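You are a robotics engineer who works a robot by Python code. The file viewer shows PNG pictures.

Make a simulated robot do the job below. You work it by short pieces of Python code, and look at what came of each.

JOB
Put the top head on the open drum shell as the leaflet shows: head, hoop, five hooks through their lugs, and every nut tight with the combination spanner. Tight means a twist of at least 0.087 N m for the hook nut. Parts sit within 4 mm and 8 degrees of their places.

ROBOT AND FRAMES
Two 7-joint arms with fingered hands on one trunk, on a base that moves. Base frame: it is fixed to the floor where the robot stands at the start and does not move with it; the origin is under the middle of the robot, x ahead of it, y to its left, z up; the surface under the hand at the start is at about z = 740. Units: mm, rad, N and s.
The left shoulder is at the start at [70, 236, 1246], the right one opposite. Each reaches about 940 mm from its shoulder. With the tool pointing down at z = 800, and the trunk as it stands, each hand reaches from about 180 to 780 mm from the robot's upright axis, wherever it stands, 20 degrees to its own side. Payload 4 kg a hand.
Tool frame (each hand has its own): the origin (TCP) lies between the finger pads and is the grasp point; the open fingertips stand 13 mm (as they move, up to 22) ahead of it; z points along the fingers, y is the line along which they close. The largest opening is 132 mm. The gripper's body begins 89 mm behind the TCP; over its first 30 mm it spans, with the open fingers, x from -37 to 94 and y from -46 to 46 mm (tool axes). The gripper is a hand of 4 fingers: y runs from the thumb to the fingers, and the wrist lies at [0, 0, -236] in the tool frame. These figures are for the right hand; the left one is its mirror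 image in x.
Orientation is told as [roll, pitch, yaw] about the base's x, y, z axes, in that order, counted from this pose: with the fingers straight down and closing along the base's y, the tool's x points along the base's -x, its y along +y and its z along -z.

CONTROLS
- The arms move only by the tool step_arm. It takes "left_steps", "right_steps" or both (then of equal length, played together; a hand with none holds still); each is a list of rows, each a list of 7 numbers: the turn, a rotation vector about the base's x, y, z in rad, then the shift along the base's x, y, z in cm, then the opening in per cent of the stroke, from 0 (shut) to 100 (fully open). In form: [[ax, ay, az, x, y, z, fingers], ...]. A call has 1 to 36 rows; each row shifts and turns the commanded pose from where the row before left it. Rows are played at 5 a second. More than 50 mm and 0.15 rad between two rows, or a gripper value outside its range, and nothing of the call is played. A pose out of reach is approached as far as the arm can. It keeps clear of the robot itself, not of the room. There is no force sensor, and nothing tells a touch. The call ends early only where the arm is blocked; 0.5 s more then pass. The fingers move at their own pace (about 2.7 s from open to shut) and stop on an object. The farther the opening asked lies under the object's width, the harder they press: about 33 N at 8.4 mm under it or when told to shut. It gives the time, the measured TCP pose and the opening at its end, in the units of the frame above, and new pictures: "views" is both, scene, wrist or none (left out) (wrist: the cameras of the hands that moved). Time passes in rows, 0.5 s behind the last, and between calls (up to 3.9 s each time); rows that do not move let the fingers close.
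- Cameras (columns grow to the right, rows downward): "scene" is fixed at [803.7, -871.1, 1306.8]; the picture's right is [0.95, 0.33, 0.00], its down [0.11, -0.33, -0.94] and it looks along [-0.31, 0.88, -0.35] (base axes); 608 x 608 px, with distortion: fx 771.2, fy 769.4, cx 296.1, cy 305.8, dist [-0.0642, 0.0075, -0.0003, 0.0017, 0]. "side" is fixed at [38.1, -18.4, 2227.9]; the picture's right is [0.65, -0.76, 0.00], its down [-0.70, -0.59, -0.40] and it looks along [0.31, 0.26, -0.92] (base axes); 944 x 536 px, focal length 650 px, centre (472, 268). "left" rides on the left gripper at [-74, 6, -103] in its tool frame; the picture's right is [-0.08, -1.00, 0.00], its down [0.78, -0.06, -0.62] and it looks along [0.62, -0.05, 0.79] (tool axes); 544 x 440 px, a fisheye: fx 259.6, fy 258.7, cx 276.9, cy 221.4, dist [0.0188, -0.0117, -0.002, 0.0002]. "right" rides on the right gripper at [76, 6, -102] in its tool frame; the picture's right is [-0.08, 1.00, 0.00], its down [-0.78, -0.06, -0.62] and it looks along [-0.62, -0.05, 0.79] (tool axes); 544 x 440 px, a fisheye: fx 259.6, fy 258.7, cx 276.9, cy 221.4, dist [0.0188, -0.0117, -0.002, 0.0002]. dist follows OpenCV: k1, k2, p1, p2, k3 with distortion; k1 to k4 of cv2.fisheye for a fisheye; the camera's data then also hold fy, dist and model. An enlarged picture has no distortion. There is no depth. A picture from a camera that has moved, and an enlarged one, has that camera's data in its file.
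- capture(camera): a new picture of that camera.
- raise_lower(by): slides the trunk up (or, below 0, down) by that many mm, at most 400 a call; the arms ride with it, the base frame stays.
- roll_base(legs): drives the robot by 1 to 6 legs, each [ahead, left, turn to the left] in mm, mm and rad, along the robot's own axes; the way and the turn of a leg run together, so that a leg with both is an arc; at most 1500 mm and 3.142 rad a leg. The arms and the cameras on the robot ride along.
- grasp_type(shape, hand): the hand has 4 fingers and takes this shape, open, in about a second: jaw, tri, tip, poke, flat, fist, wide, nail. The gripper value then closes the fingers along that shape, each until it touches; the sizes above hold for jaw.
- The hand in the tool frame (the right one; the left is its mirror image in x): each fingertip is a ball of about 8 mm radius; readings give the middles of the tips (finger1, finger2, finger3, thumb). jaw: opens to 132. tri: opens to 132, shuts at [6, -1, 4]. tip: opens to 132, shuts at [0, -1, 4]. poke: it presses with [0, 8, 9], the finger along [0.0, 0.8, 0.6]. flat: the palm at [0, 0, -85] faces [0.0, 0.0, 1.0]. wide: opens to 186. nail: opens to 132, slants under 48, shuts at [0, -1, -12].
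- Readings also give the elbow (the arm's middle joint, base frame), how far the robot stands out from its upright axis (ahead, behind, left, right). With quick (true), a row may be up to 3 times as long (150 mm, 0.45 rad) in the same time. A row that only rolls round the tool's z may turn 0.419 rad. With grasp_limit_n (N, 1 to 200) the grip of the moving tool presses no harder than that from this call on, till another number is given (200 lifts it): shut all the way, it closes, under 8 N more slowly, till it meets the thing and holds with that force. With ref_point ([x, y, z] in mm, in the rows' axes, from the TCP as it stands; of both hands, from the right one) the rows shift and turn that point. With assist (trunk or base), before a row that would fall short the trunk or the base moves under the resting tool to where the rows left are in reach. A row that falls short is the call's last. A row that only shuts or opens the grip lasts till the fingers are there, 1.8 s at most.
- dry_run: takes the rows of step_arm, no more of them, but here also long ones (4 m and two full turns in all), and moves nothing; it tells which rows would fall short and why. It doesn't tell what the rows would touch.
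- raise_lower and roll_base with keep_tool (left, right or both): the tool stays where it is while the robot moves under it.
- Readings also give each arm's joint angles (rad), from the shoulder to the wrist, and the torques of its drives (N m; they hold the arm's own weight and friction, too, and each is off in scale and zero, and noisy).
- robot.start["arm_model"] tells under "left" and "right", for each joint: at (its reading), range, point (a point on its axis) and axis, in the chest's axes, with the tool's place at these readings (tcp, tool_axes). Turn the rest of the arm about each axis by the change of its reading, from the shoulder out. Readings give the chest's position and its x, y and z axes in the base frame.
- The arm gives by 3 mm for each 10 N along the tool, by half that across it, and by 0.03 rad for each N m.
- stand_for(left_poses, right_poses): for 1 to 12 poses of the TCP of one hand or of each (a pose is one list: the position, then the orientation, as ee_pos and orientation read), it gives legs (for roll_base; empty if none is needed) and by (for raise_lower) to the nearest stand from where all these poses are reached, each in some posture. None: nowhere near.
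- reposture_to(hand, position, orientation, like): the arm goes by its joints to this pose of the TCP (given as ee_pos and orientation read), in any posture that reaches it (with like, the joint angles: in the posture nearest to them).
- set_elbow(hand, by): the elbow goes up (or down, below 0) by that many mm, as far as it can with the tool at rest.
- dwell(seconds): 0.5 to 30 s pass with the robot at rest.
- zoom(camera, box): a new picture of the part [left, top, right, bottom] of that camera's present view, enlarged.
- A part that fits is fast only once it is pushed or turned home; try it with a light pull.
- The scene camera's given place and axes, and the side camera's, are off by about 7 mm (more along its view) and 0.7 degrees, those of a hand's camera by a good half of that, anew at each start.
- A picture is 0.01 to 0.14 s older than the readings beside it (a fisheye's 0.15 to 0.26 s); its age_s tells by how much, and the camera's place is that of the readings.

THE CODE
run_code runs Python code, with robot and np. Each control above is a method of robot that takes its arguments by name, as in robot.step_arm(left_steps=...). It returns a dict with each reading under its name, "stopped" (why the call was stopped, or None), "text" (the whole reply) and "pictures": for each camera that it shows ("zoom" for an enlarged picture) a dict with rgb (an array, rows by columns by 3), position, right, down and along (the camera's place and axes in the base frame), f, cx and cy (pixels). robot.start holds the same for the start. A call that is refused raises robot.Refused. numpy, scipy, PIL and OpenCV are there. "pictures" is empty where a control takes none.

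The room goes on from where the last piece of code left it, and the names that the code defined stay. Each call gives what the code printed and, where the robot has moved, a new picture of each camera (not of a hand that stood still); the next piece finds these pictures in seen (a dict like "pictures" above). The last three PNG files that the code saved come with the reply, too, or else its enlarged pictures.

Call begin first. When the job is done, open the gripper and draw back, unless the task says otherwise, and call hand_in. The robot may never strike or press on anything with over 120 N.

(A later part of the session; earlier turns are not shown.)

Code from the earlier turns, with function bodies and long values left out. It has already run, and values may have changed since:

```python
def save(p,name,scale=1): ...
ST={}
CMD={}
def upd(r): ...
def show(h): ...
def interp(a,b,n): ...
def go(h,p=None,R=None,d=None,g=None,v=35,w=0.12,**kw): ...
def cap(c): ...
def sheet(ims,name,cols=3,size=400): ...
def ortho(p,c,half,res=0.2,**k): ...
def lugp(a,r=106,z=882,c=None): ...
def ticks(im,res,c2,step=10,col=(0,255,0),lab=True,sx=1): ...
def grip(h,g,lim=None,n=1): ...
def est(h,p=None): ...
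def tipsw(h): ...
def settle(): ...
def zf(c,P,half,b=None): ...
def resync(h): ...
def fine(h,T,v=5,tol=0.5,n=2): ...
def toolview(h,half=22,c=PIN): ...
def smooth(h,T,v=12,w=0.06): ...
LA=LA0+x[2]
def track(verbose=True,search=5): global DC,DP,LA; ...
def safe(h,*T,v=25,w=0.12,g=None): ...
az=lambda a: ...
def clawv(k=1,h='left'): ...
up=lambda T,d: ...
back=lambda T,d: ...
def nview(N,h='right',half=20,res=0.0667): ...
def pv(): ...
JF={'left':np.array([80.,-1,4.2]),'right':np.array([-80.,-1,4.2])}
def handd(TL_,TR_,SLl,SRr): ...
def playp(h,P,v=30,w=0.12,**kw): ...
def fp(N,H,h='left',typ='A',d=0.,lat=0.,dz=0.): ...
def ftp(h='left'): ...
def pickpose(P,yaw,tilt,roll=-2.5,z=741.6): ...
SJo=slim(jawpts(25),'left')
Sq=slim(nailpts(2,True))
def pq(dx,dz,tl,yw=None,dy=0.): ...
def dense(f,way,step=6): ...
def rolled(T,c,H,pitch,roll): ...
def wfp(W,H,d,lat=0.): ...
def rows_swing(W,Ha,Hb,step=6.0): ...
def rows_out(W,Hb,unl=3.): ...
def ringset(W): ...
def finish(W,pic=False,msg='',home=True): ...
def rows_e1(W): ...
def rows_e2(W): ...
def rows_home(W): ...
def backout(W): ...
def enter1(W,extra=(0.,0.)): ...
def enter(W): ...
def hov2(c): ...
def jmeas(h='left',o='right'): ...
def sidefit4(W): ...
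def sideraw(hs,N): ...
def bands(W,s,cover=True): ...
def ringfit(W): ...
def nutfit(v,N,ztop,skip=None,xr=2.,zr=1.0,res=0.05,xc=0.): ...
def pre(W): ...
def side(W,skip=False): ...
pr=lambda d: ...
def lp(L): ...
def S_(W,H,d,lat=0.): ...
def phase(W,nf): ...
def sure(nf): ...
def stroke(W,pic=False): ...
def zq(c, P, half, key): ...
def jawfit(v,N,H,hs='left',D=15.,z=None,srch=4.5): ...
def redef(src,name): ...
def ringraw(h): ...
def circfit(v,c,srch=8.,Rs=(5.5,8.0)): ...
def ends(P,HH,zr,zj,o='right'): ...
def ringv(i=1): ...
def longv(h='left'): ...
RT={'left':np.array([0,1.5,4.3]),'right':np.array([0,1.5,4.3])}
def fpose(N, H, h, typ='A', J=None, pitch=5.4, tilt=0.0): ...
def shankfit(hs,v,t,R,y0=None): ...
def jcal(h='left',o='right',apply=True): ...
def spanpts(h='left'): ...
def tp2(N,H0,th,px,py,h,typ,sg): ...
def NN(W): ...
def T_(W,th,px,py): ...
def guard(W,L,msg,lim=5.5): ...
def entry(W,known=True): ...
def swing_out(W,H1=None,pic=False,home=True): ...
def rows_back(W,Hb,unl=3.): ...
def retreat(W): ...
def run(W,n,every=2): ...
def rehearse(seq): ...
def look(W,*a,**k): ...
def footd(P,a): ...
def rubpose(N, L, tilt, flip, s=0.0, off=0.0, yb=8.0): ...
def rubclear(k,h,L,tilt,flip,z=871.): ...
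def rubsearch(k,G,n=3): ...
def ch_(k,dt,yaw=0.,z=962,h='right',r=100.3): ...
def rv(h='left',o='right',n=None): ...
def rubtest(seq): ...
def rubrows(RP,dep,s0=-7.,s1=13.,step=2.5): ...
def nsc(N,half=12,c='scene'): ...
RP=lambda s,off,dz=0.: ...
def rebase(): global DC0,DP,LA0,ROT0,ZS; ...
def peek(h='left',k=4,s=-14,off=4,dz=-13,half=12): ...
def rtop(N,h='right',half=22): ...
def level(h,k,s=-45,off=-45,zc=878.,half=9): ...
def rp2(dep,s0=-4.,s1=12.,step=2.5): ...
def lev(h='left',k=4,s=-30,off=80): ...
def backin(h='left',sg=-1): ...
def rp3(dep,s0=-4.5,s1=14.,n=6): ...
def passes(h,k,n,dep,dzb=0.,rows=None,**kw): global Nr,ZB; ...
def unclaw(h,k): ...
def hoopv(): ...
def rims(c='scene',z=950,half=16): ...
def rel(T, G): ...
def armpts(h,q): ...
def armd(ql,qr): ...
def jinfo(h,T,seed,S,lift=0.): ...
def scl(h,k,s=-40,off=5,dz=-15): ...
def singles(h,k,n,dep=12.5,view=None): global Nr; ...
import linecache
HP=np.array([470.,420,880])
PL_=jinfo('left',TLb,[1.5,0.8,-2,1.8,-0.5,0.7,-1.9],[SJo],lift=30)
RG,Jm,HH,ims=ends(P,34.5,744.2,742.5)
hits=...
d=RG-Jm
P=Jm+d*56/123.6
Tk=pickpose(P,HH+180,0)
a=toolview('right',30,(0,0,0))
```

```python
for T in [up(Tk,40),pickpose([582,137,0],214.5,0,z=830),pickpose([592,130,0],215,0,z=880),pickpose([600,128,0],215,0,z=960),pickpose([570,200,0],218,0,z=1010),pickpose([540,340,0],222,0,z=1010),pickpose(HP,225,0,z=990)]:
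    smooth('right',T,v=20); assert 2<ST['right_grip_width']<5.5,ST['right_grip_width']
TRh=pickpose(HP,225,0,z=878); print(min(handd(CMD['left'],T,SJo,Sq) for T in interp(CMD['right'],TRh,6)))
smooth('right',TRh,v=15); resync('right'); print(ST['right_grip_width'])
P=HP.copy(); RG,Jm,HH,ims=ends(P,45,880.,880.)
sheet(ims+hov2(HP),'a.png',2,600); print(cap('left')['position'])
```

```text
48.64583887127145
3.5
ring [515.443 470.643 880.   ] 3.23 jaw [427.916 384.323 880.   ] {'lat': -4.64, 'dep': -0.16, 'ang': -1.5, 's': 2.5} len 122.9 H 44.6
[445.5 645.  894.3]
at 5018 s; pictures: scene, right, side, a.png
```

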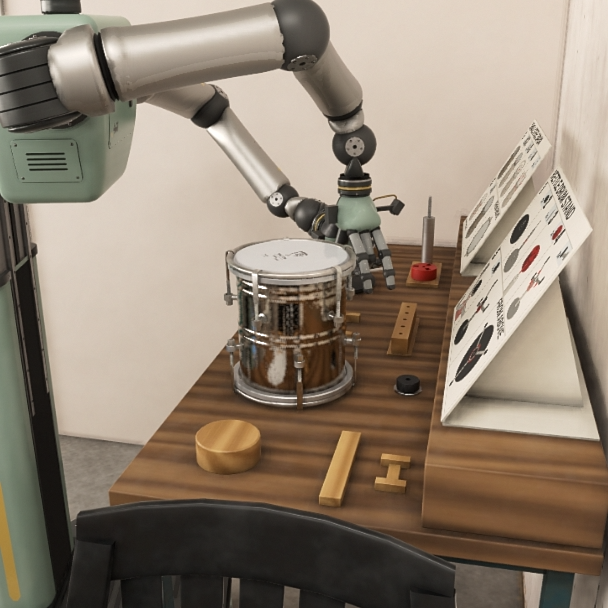

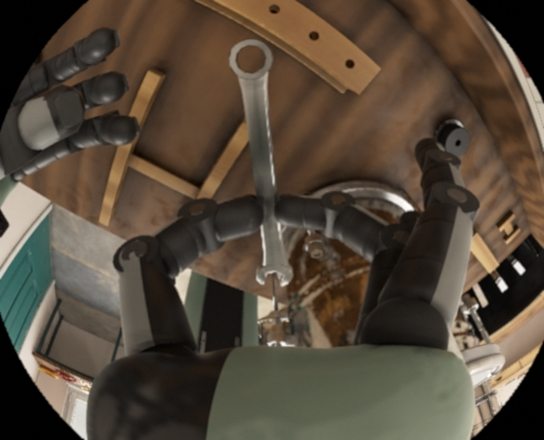

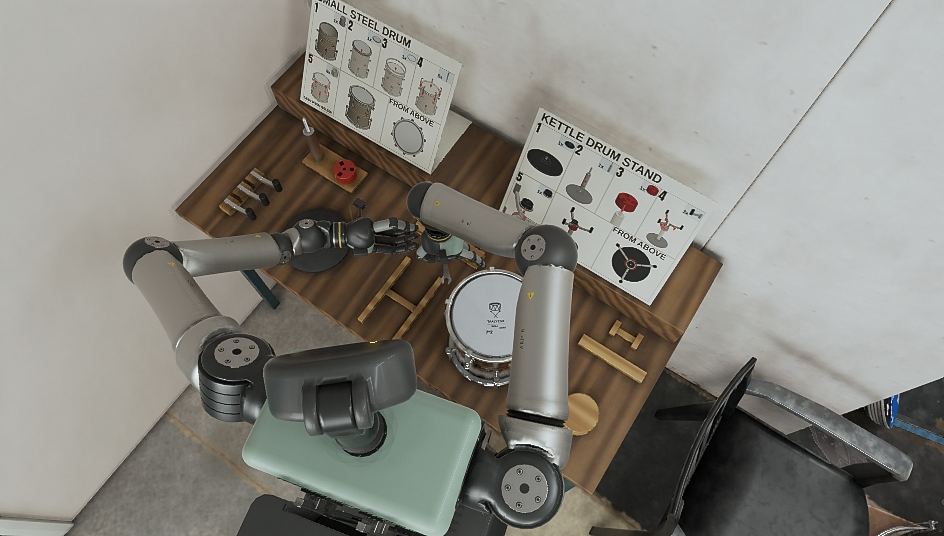

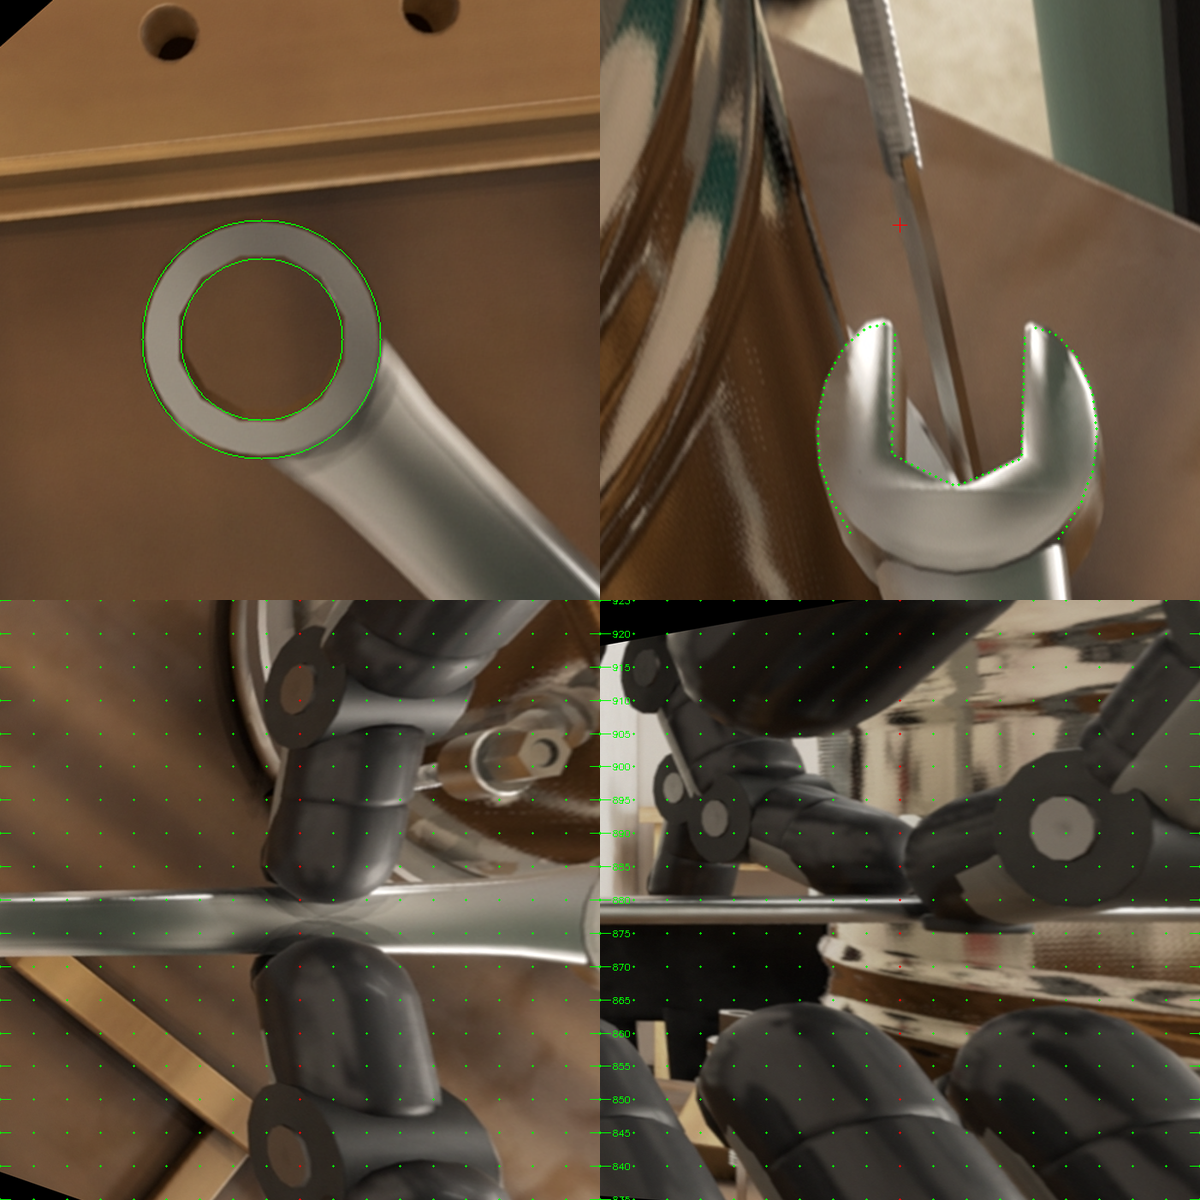

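```python
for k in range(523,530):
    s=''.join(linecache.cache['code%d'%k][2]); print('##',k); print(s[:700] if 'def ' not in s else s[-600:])
RG,Jm,HH,ims=ends(P,44.6,878.5,878.3)
TLh=fp(RG-az(HH)*124,HH); smooth('left',back(TLh,30),v=15); smooth('left',TLh,v=6); print(fine('left',TLh,v=3,tol=0.4,n=2))
sheet(ringv(),'a.png',2,600); ftp()
```

```text
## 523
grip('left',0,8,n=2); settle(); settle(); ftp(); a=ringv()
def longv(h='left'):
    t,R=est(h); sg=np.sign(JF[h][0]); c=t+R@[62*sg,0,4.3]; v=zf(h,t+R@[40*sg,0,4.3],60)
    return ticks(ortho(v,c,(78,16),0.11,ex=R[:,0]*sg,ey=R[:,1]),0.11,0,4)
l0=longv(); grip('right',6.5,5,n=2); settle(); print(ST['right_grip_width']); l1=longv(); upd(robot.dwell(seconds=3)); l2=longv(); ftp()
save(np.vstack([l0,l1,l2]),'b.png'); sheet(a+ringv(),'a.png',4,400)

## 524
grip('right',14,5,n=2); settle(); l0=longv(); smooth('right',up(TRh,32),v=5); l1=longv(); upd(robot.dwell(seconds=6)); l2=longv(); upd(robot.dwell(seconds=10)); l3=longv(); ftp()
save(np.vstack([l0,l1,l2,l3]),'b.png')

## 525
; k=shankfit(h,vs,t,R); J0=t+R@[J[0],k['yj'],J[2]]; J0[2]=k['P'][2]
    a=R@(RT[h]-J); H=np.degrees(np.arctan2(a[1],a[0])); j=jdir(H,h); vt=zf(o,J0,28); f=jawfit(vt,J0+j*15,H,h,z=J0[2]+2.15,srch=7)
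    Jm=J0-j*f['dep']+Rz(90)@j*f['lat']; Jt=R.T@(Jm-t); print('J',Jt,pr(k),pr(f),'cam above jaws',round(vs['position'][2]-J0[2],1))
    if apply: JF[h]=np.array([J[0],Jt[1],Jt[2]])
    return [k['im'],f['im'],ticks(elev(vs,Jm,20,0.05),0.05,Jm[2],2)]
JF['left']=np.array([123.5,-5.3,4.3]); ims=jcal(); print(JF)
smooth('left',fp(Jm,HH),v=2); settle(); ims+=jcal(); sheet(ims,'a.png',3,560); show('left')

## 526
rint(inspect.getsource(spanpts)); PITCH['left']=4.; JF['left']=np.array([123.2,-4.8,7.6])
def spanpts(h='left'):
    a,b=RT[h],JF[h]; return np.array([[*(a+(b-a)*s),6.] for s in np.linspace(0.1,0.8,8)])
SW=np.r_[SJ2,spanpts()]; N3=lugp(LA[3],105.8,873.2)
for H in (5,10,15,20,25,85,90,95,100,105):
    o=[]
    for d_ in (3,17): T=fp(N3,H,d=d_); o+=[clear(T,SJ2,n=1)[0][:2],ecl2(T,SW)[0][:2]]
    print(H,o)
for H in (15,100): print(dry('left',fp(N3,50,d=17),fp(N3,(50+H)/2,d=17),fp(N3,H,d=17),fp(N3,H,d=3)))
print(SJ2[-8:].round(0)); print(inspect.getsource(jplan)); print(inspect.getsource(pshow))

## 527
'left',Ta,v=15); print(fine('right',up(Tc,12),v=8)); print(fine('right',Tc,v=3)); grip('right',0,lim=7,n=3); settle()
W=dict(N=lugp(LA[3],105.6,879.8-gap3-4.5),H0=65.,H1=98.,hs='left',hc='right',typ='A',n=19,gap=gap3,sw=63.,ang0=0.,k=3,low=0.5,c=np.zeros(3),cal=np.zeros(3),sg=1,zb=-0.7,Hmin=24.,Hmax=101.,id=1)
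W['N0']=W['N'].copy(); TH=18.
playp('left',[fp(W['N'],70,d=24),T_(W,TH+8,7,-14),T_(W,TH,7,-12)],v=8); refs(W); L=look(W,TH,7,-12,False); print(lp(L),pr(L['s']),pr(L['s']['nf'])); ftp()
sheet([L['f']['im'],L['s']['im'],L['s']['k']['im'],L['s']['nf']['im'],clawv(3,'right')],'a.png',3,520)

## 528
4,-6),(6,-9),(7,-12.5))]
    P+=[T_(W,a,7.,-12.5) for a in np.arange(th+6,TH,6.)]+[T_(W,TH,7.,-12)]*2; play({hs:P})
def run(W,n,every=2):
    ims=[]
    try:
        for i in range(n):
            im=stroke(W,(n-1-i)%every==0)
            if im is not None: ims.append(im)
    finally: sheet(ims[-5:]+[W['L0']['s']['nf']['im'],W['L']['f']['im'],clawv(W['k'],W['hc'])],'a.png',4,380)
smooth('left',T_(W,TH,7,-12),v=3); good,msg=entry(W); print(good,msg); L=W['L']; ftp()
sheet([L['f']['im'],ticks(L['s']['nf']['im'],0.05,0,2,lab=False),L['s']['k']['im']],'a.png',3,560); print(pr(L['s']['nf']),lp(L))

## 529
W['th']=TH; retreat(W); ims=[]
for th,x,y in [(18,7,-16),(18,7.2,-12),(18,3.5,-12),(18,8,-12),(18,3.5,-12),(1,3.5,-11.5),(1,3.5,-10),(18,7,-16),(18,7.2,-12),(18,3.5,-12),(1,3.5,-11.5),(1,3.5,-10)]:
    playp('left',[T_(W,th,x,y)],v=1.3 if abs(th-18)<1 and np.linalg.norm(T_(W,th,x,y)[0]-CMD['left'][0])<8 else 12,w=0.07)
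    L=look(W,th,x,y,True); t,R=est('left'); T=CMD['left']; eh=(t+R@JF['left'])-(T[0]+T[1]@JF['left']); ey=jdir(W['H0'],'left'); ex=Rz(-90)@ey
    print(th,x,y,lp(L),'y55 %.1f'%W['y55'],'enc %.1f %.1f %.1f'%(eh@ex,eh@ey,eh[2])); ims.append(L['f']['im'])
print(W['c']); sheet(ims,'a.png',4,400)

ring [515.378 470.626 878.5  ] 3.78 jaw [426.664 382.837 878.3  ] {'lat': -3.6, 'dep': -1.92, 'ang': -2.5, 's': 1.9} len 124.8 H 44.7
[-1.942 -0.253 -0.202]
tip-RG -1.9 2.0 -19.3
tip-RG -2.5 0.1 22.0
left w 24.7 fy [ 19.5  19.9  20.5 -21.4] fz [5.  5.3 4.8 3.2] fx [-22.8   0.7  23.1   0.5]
at 5024 s; pictures: scene, left, side, a.png
```

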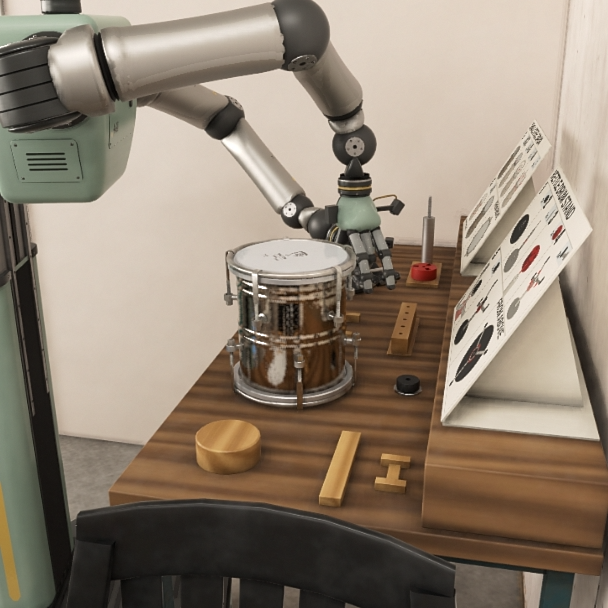

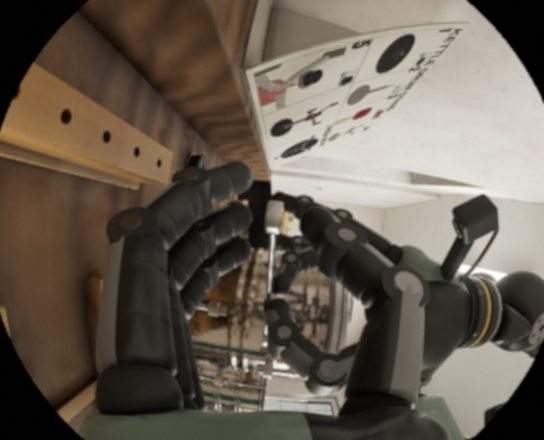

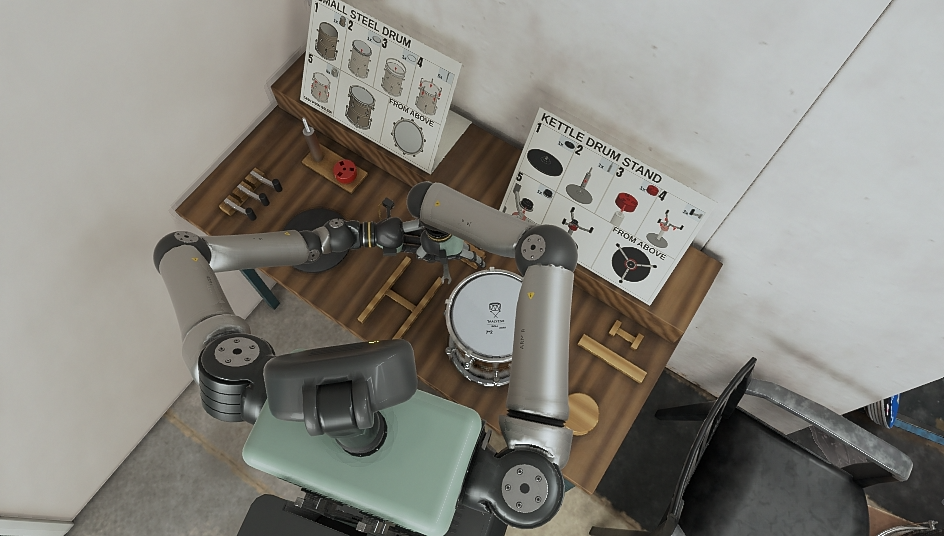

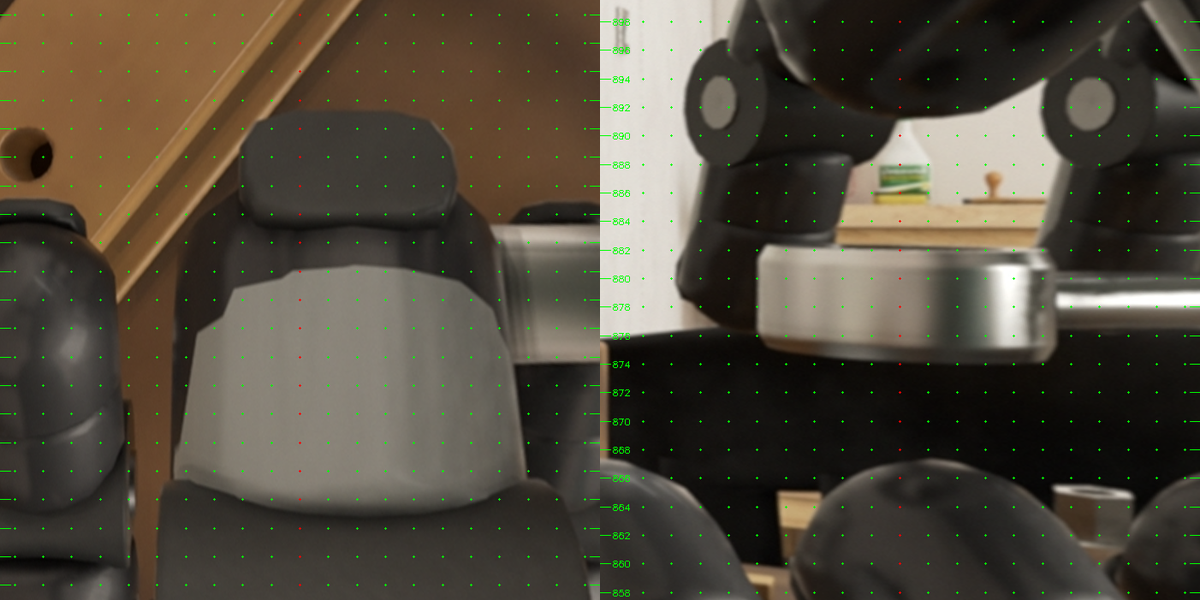

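```python
go('left',d=az(HH)*2.0-az(HH+90)*0.8,v=1); settle(); a=ringv()
grip('left',7,8,n=2); settle(); b=ringv()
sheet(a+b,'a.png',2,600)
```

```text
tip-RG 0.6 1.0 -18.4
tip-RG -0.1 -0.9 22.9
tip-RG 1.8 0.6 -10.5
tip-RG 0.2 -1.6 15.9
at 5028 s; pictures: scene, left, side, a.png
```

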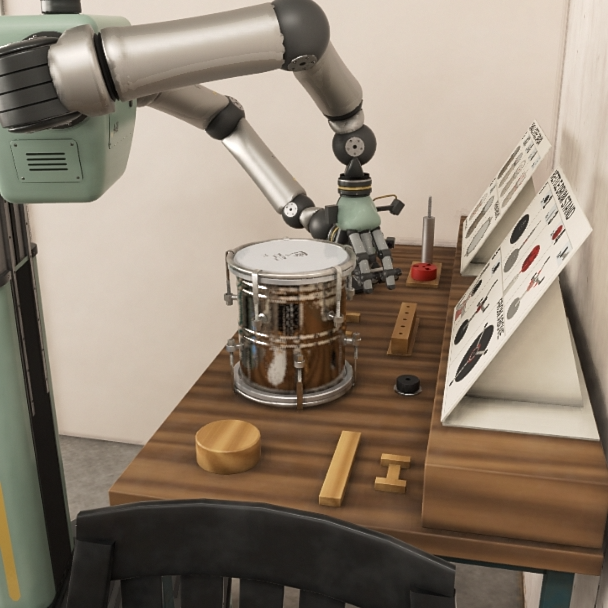

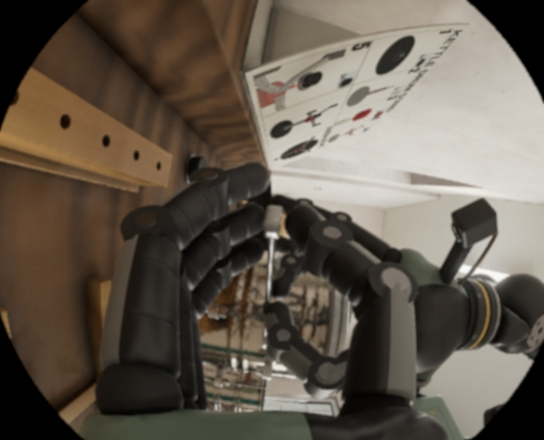

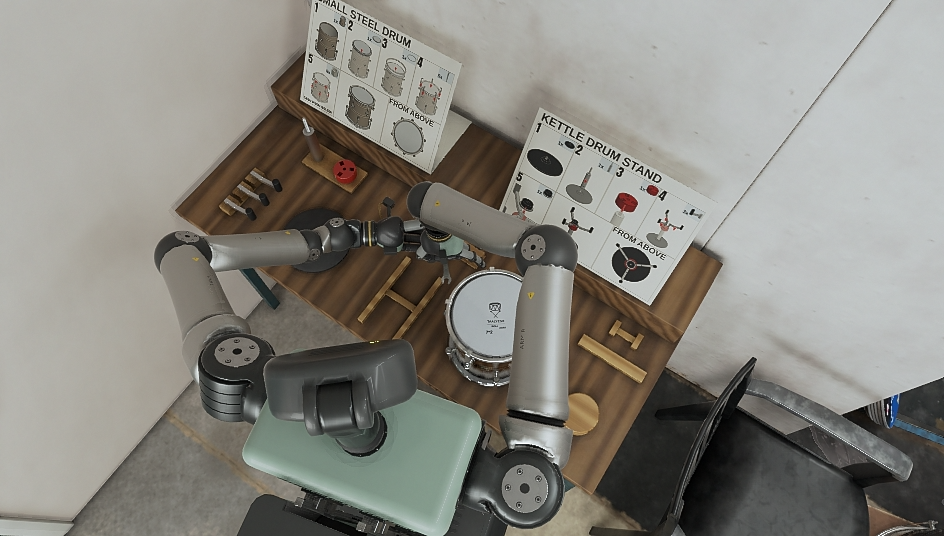

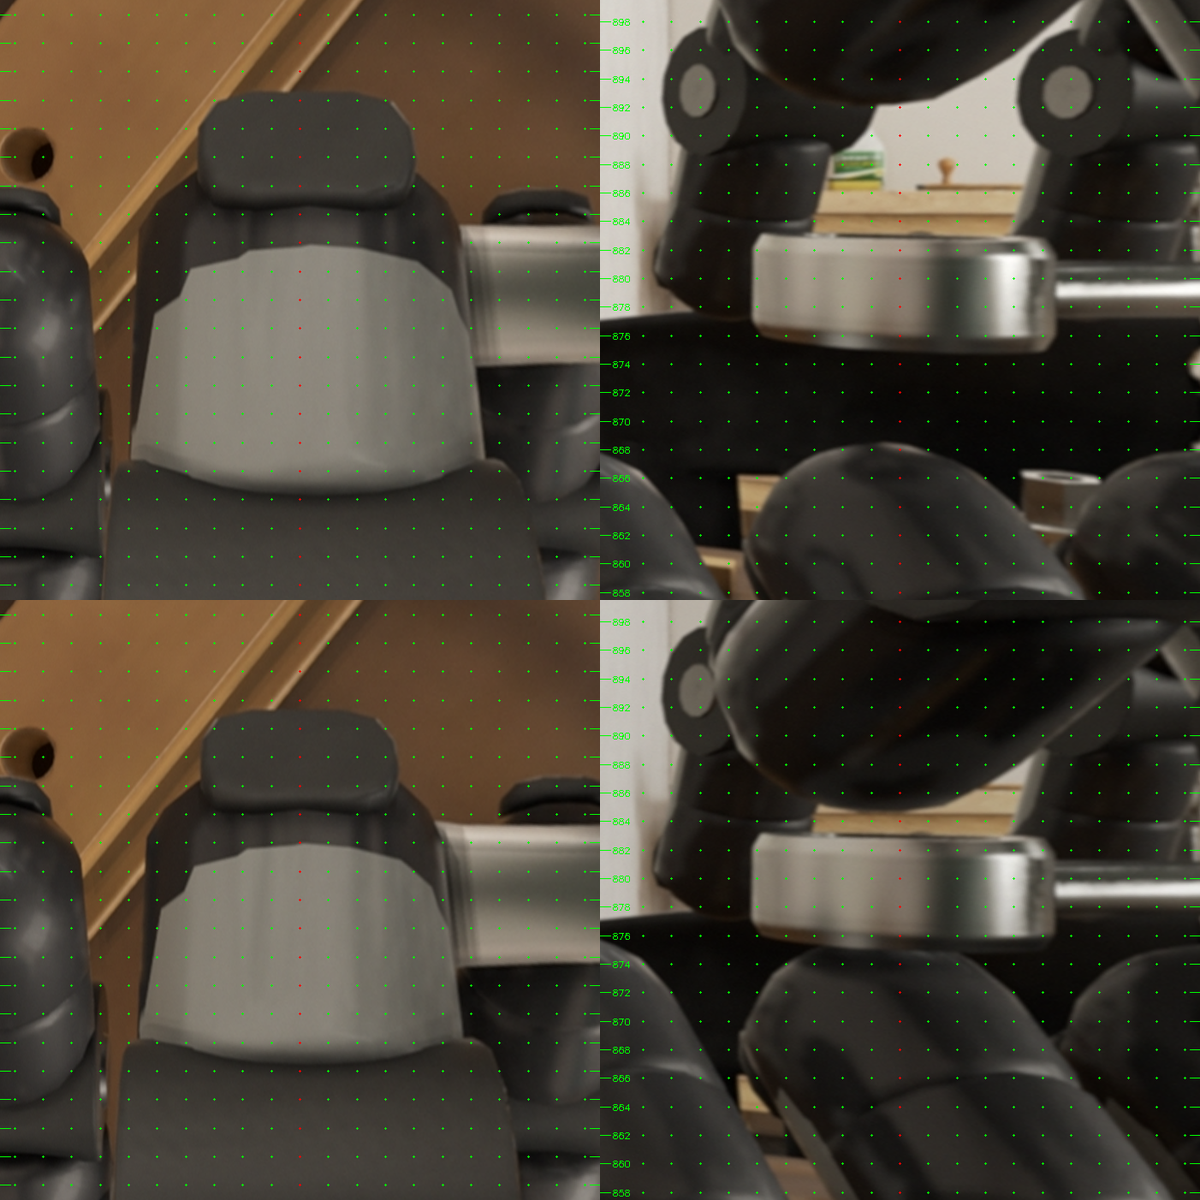

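```python
go('left',d=-az(HH)*0.7+az(HH+90)*0.4+[0,0,-0.2],v=1); settle()
grip('left',0,8,n=2); settle(); settle(); ftp(); a=ringv()
l0=longv(); grip('right',6.5,5,n=2); settle(); print(ST['right_grip_width']); l1=longv(); upd(robot.dwell(seconds=2)); l2=longv(); ftp()
save(np.vstack([l0,l1,l2]),'b.png'); sheet(a+ringv(),'a.png',4,400)
```

```text
left w 0.6 fy [ 3.7  8.5  8.5 -7.6] fz [4.2 4.8 5.3 3.3] fx [-23.2  -0.1  23.1  -0.4]
tip-RG -0.3 0.9 -7.6
tip-RG -0.3 0.8 8.6
7.6
left w 0.0 fy [ 3.7  8.3  8.5 -9.3] fz [4.2 5.4 5.3 2.8] fx [-23.2   0.8  23.1   0. ]
tip-RG -1.1 0.2 -7.4
tip-RG -0.7 1.2 10.4
at 5035 s; pictures: scene, right, left, side, b.png, a.png
```

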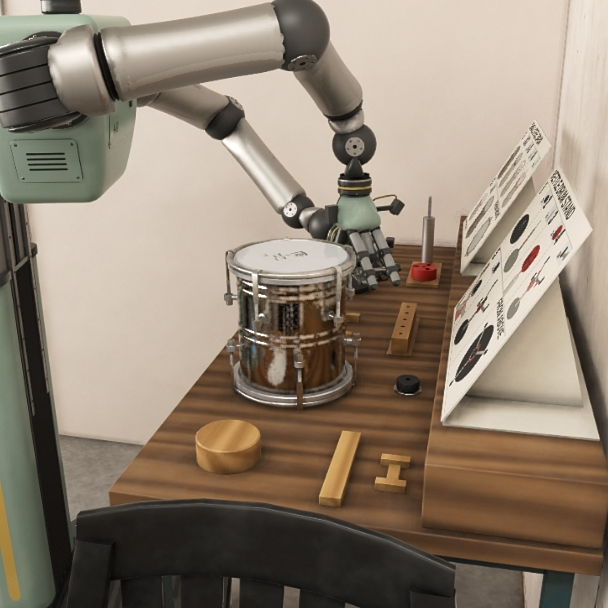

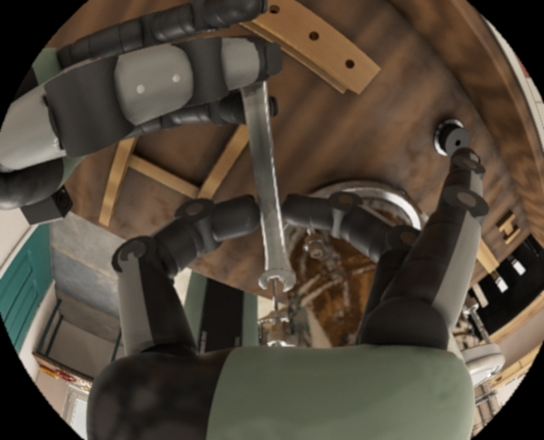

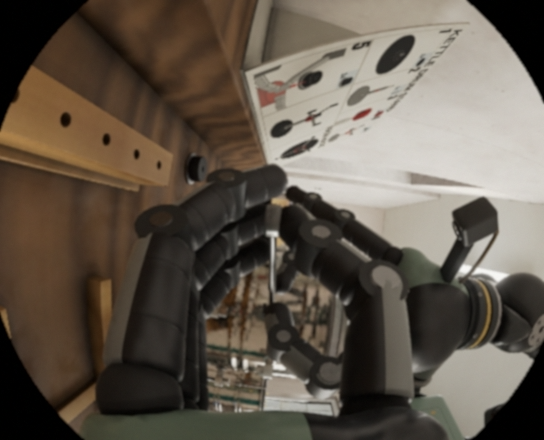

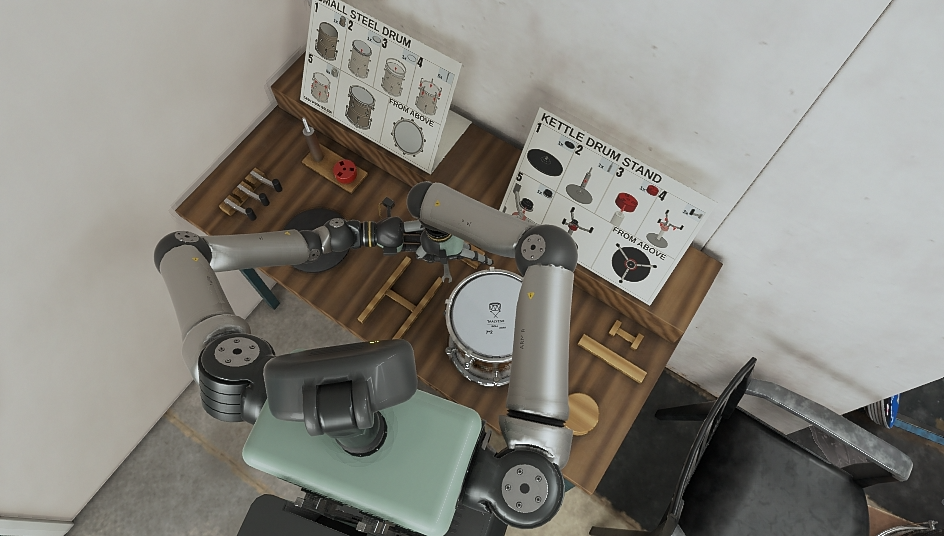

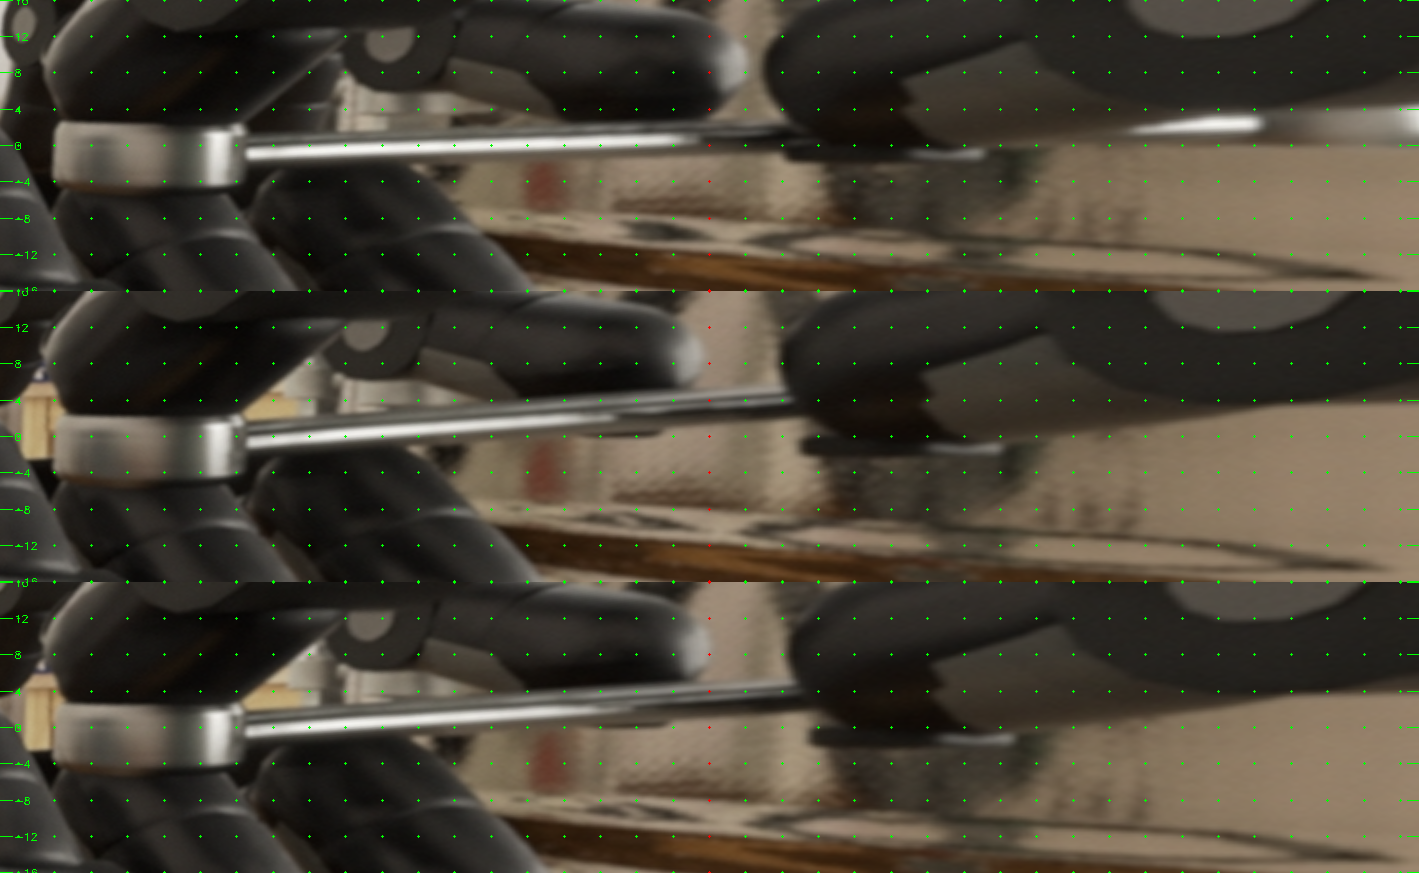

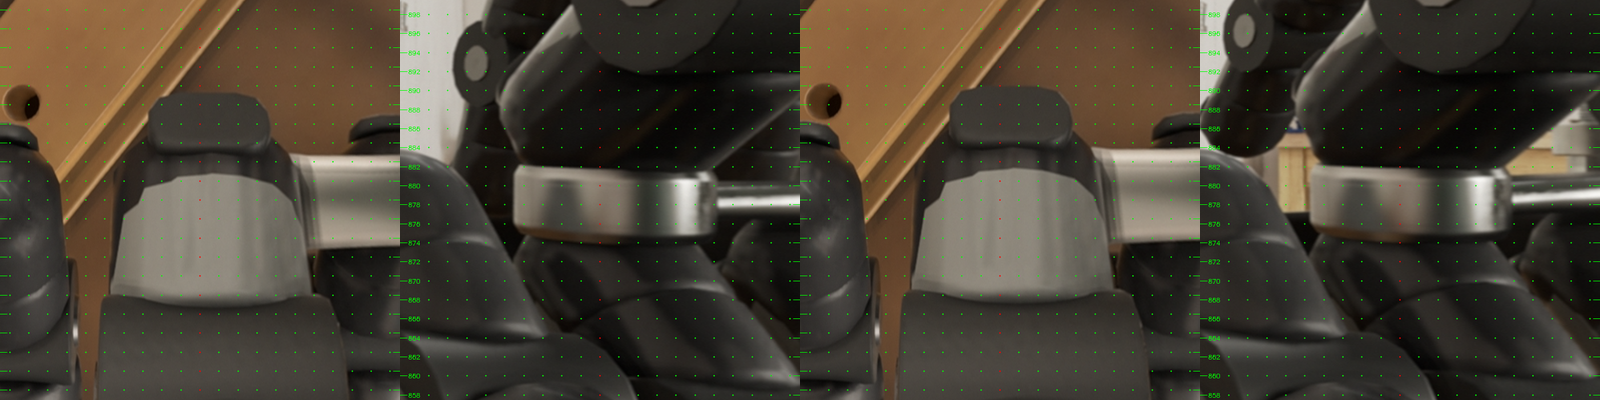

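```python
grip('right',14,5,n=2); settle(); l0=longv(); smooth('right',up(TRh,32),v=6); l1=longv(); ftp()
save(np.vstack([l0,l1]),'b.png')
JF['left']=np.array([123.3,-7.,4.3]); RT['left']=np.array([0,0.9,4.3]); ims=jcal(); print(JF)
sheet(ims,'a.png',3,560)
```

```text
left w 0.0 fy [ 3.7  7.5  7.2 -8.2] fz [4.2 4.9 5.  4.4] fx [-23.2   0.2  23.1   0.1]
J [122.497  -7.216   5.029] {'s': 5.54, 'y55': -3.9, 'sl': -3.5, 'sl2': -3.51, 'th': 3.9, 'yj': -6.65, 'P': [423.25, 387.57, 884.0]} {'lat': 0.56, 'dep': 0.96, 'ang': 0.0, 's': 2.91} cam above jaws 0.9
{'left': array([123.3  ,  -7.216,   5.029]), 'right': array([-80. ,  -1. ,   4.2])}
at 5039 s; pictures: scene, right, side, b.png, a.png
```

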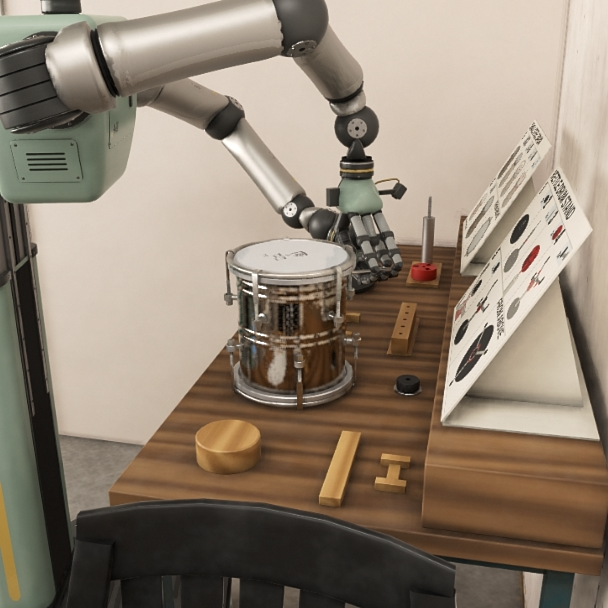

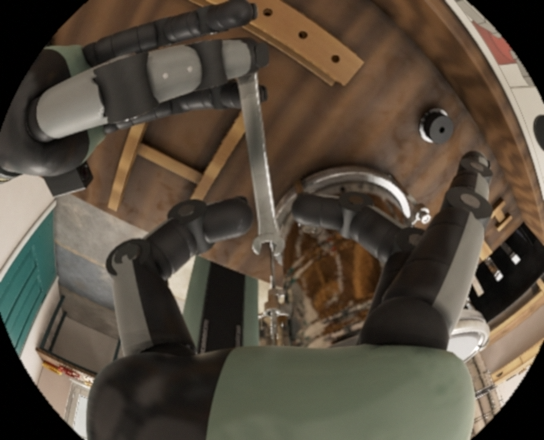

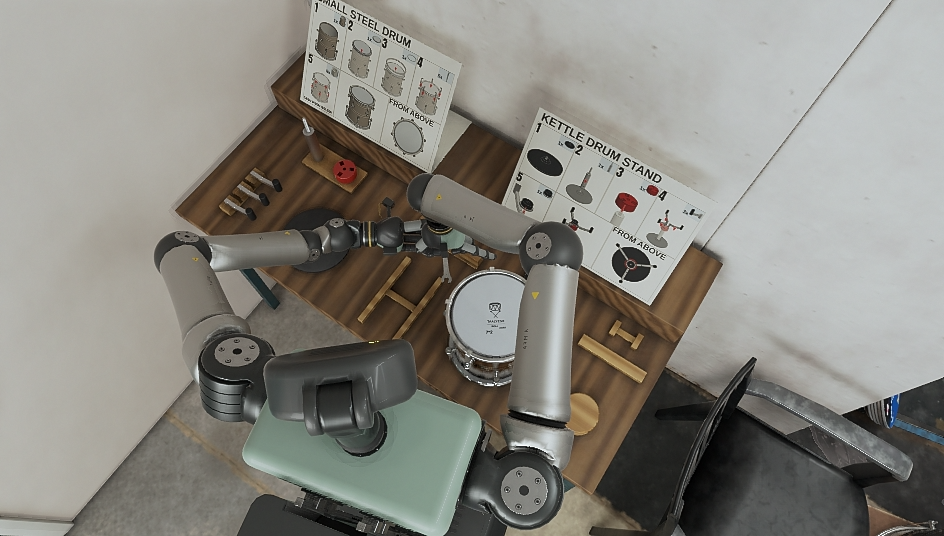

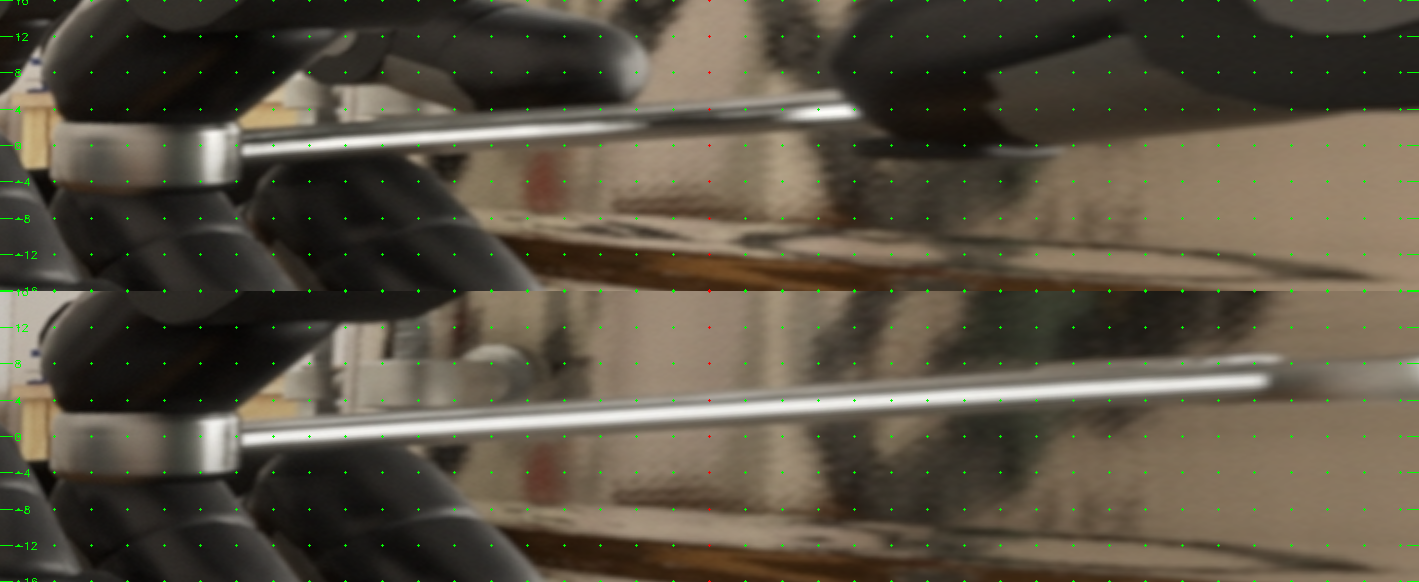

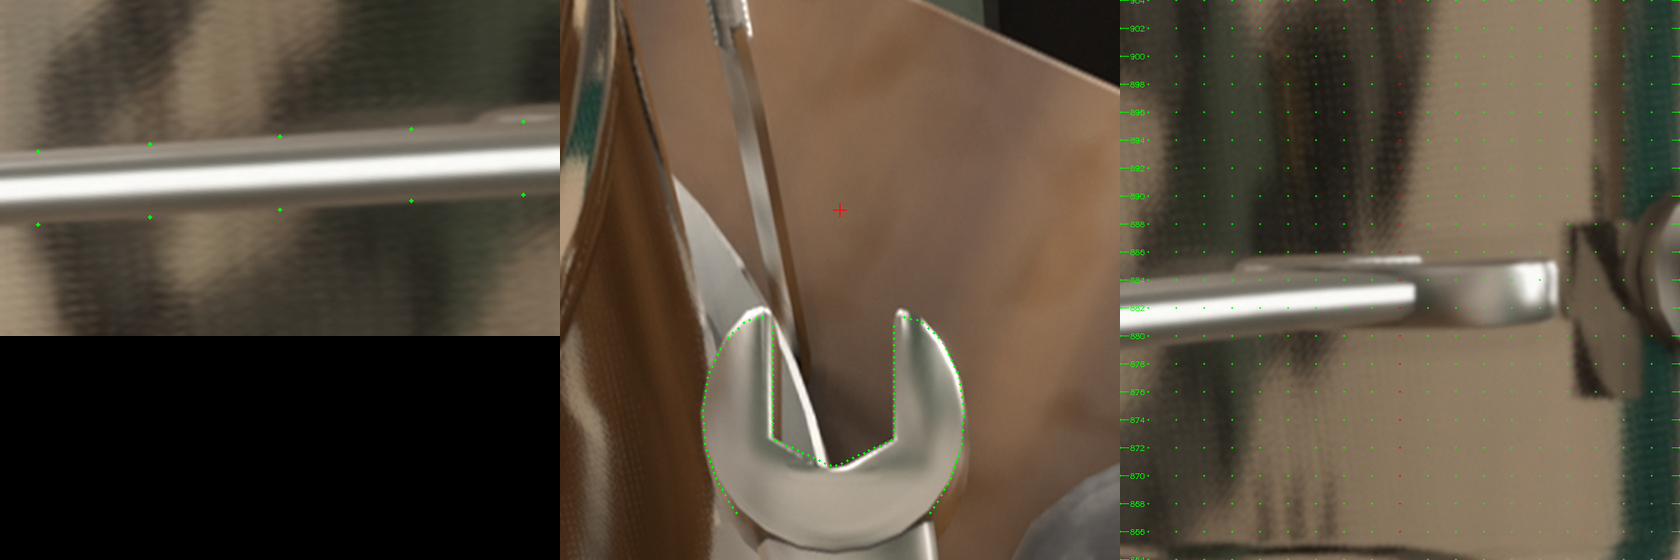

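```python
Jm=est('left')[0]+est('left')[1]@JF['left']
smooth('left',fp(Jm+[0,0,-5],HH),v=3); settle(); ims=jcal(); print(JF)
safe('right',up(TRh,125),ch_(3,1,-3,z=1005),ch_(3,1,-3,z=975),v=25); resync('right'); track()
fine('right',ch_(3,1,-3,z=968),v=8,n=1)
sheet(ims+[clawv(3,'right'),nsc(lugp(LA[3],106,877)),nview(lugp(LA[3],106,876),'left',10,0.0333)[1]],'a.png',3,520)
```

```text
J [123.633  -7.128   4.805] {'s': 6.08, 'y55': -3.87, 'sl': -3.0, 'sl2': -3.49, 'th': 3.9, 'yj': -6.62, 'P': [422.45, 385.39, 878.19]} {'lat': -0.08, 'dep': -0.4, 'ang': 0.0, 's': 2.68} cam above jaws 10.7
{'left': array([123.3  ,  -7.128,   4.805]), 'right': array([-80. ,  -1. ,   4.2])}
drum [412.865 231.921  -0.004] change [-0.001 -0.01  -0.009] res 0.01 [0.99, 0.98, 0.99]
at 5047 s; pictures: scene, right, side, a.png
```

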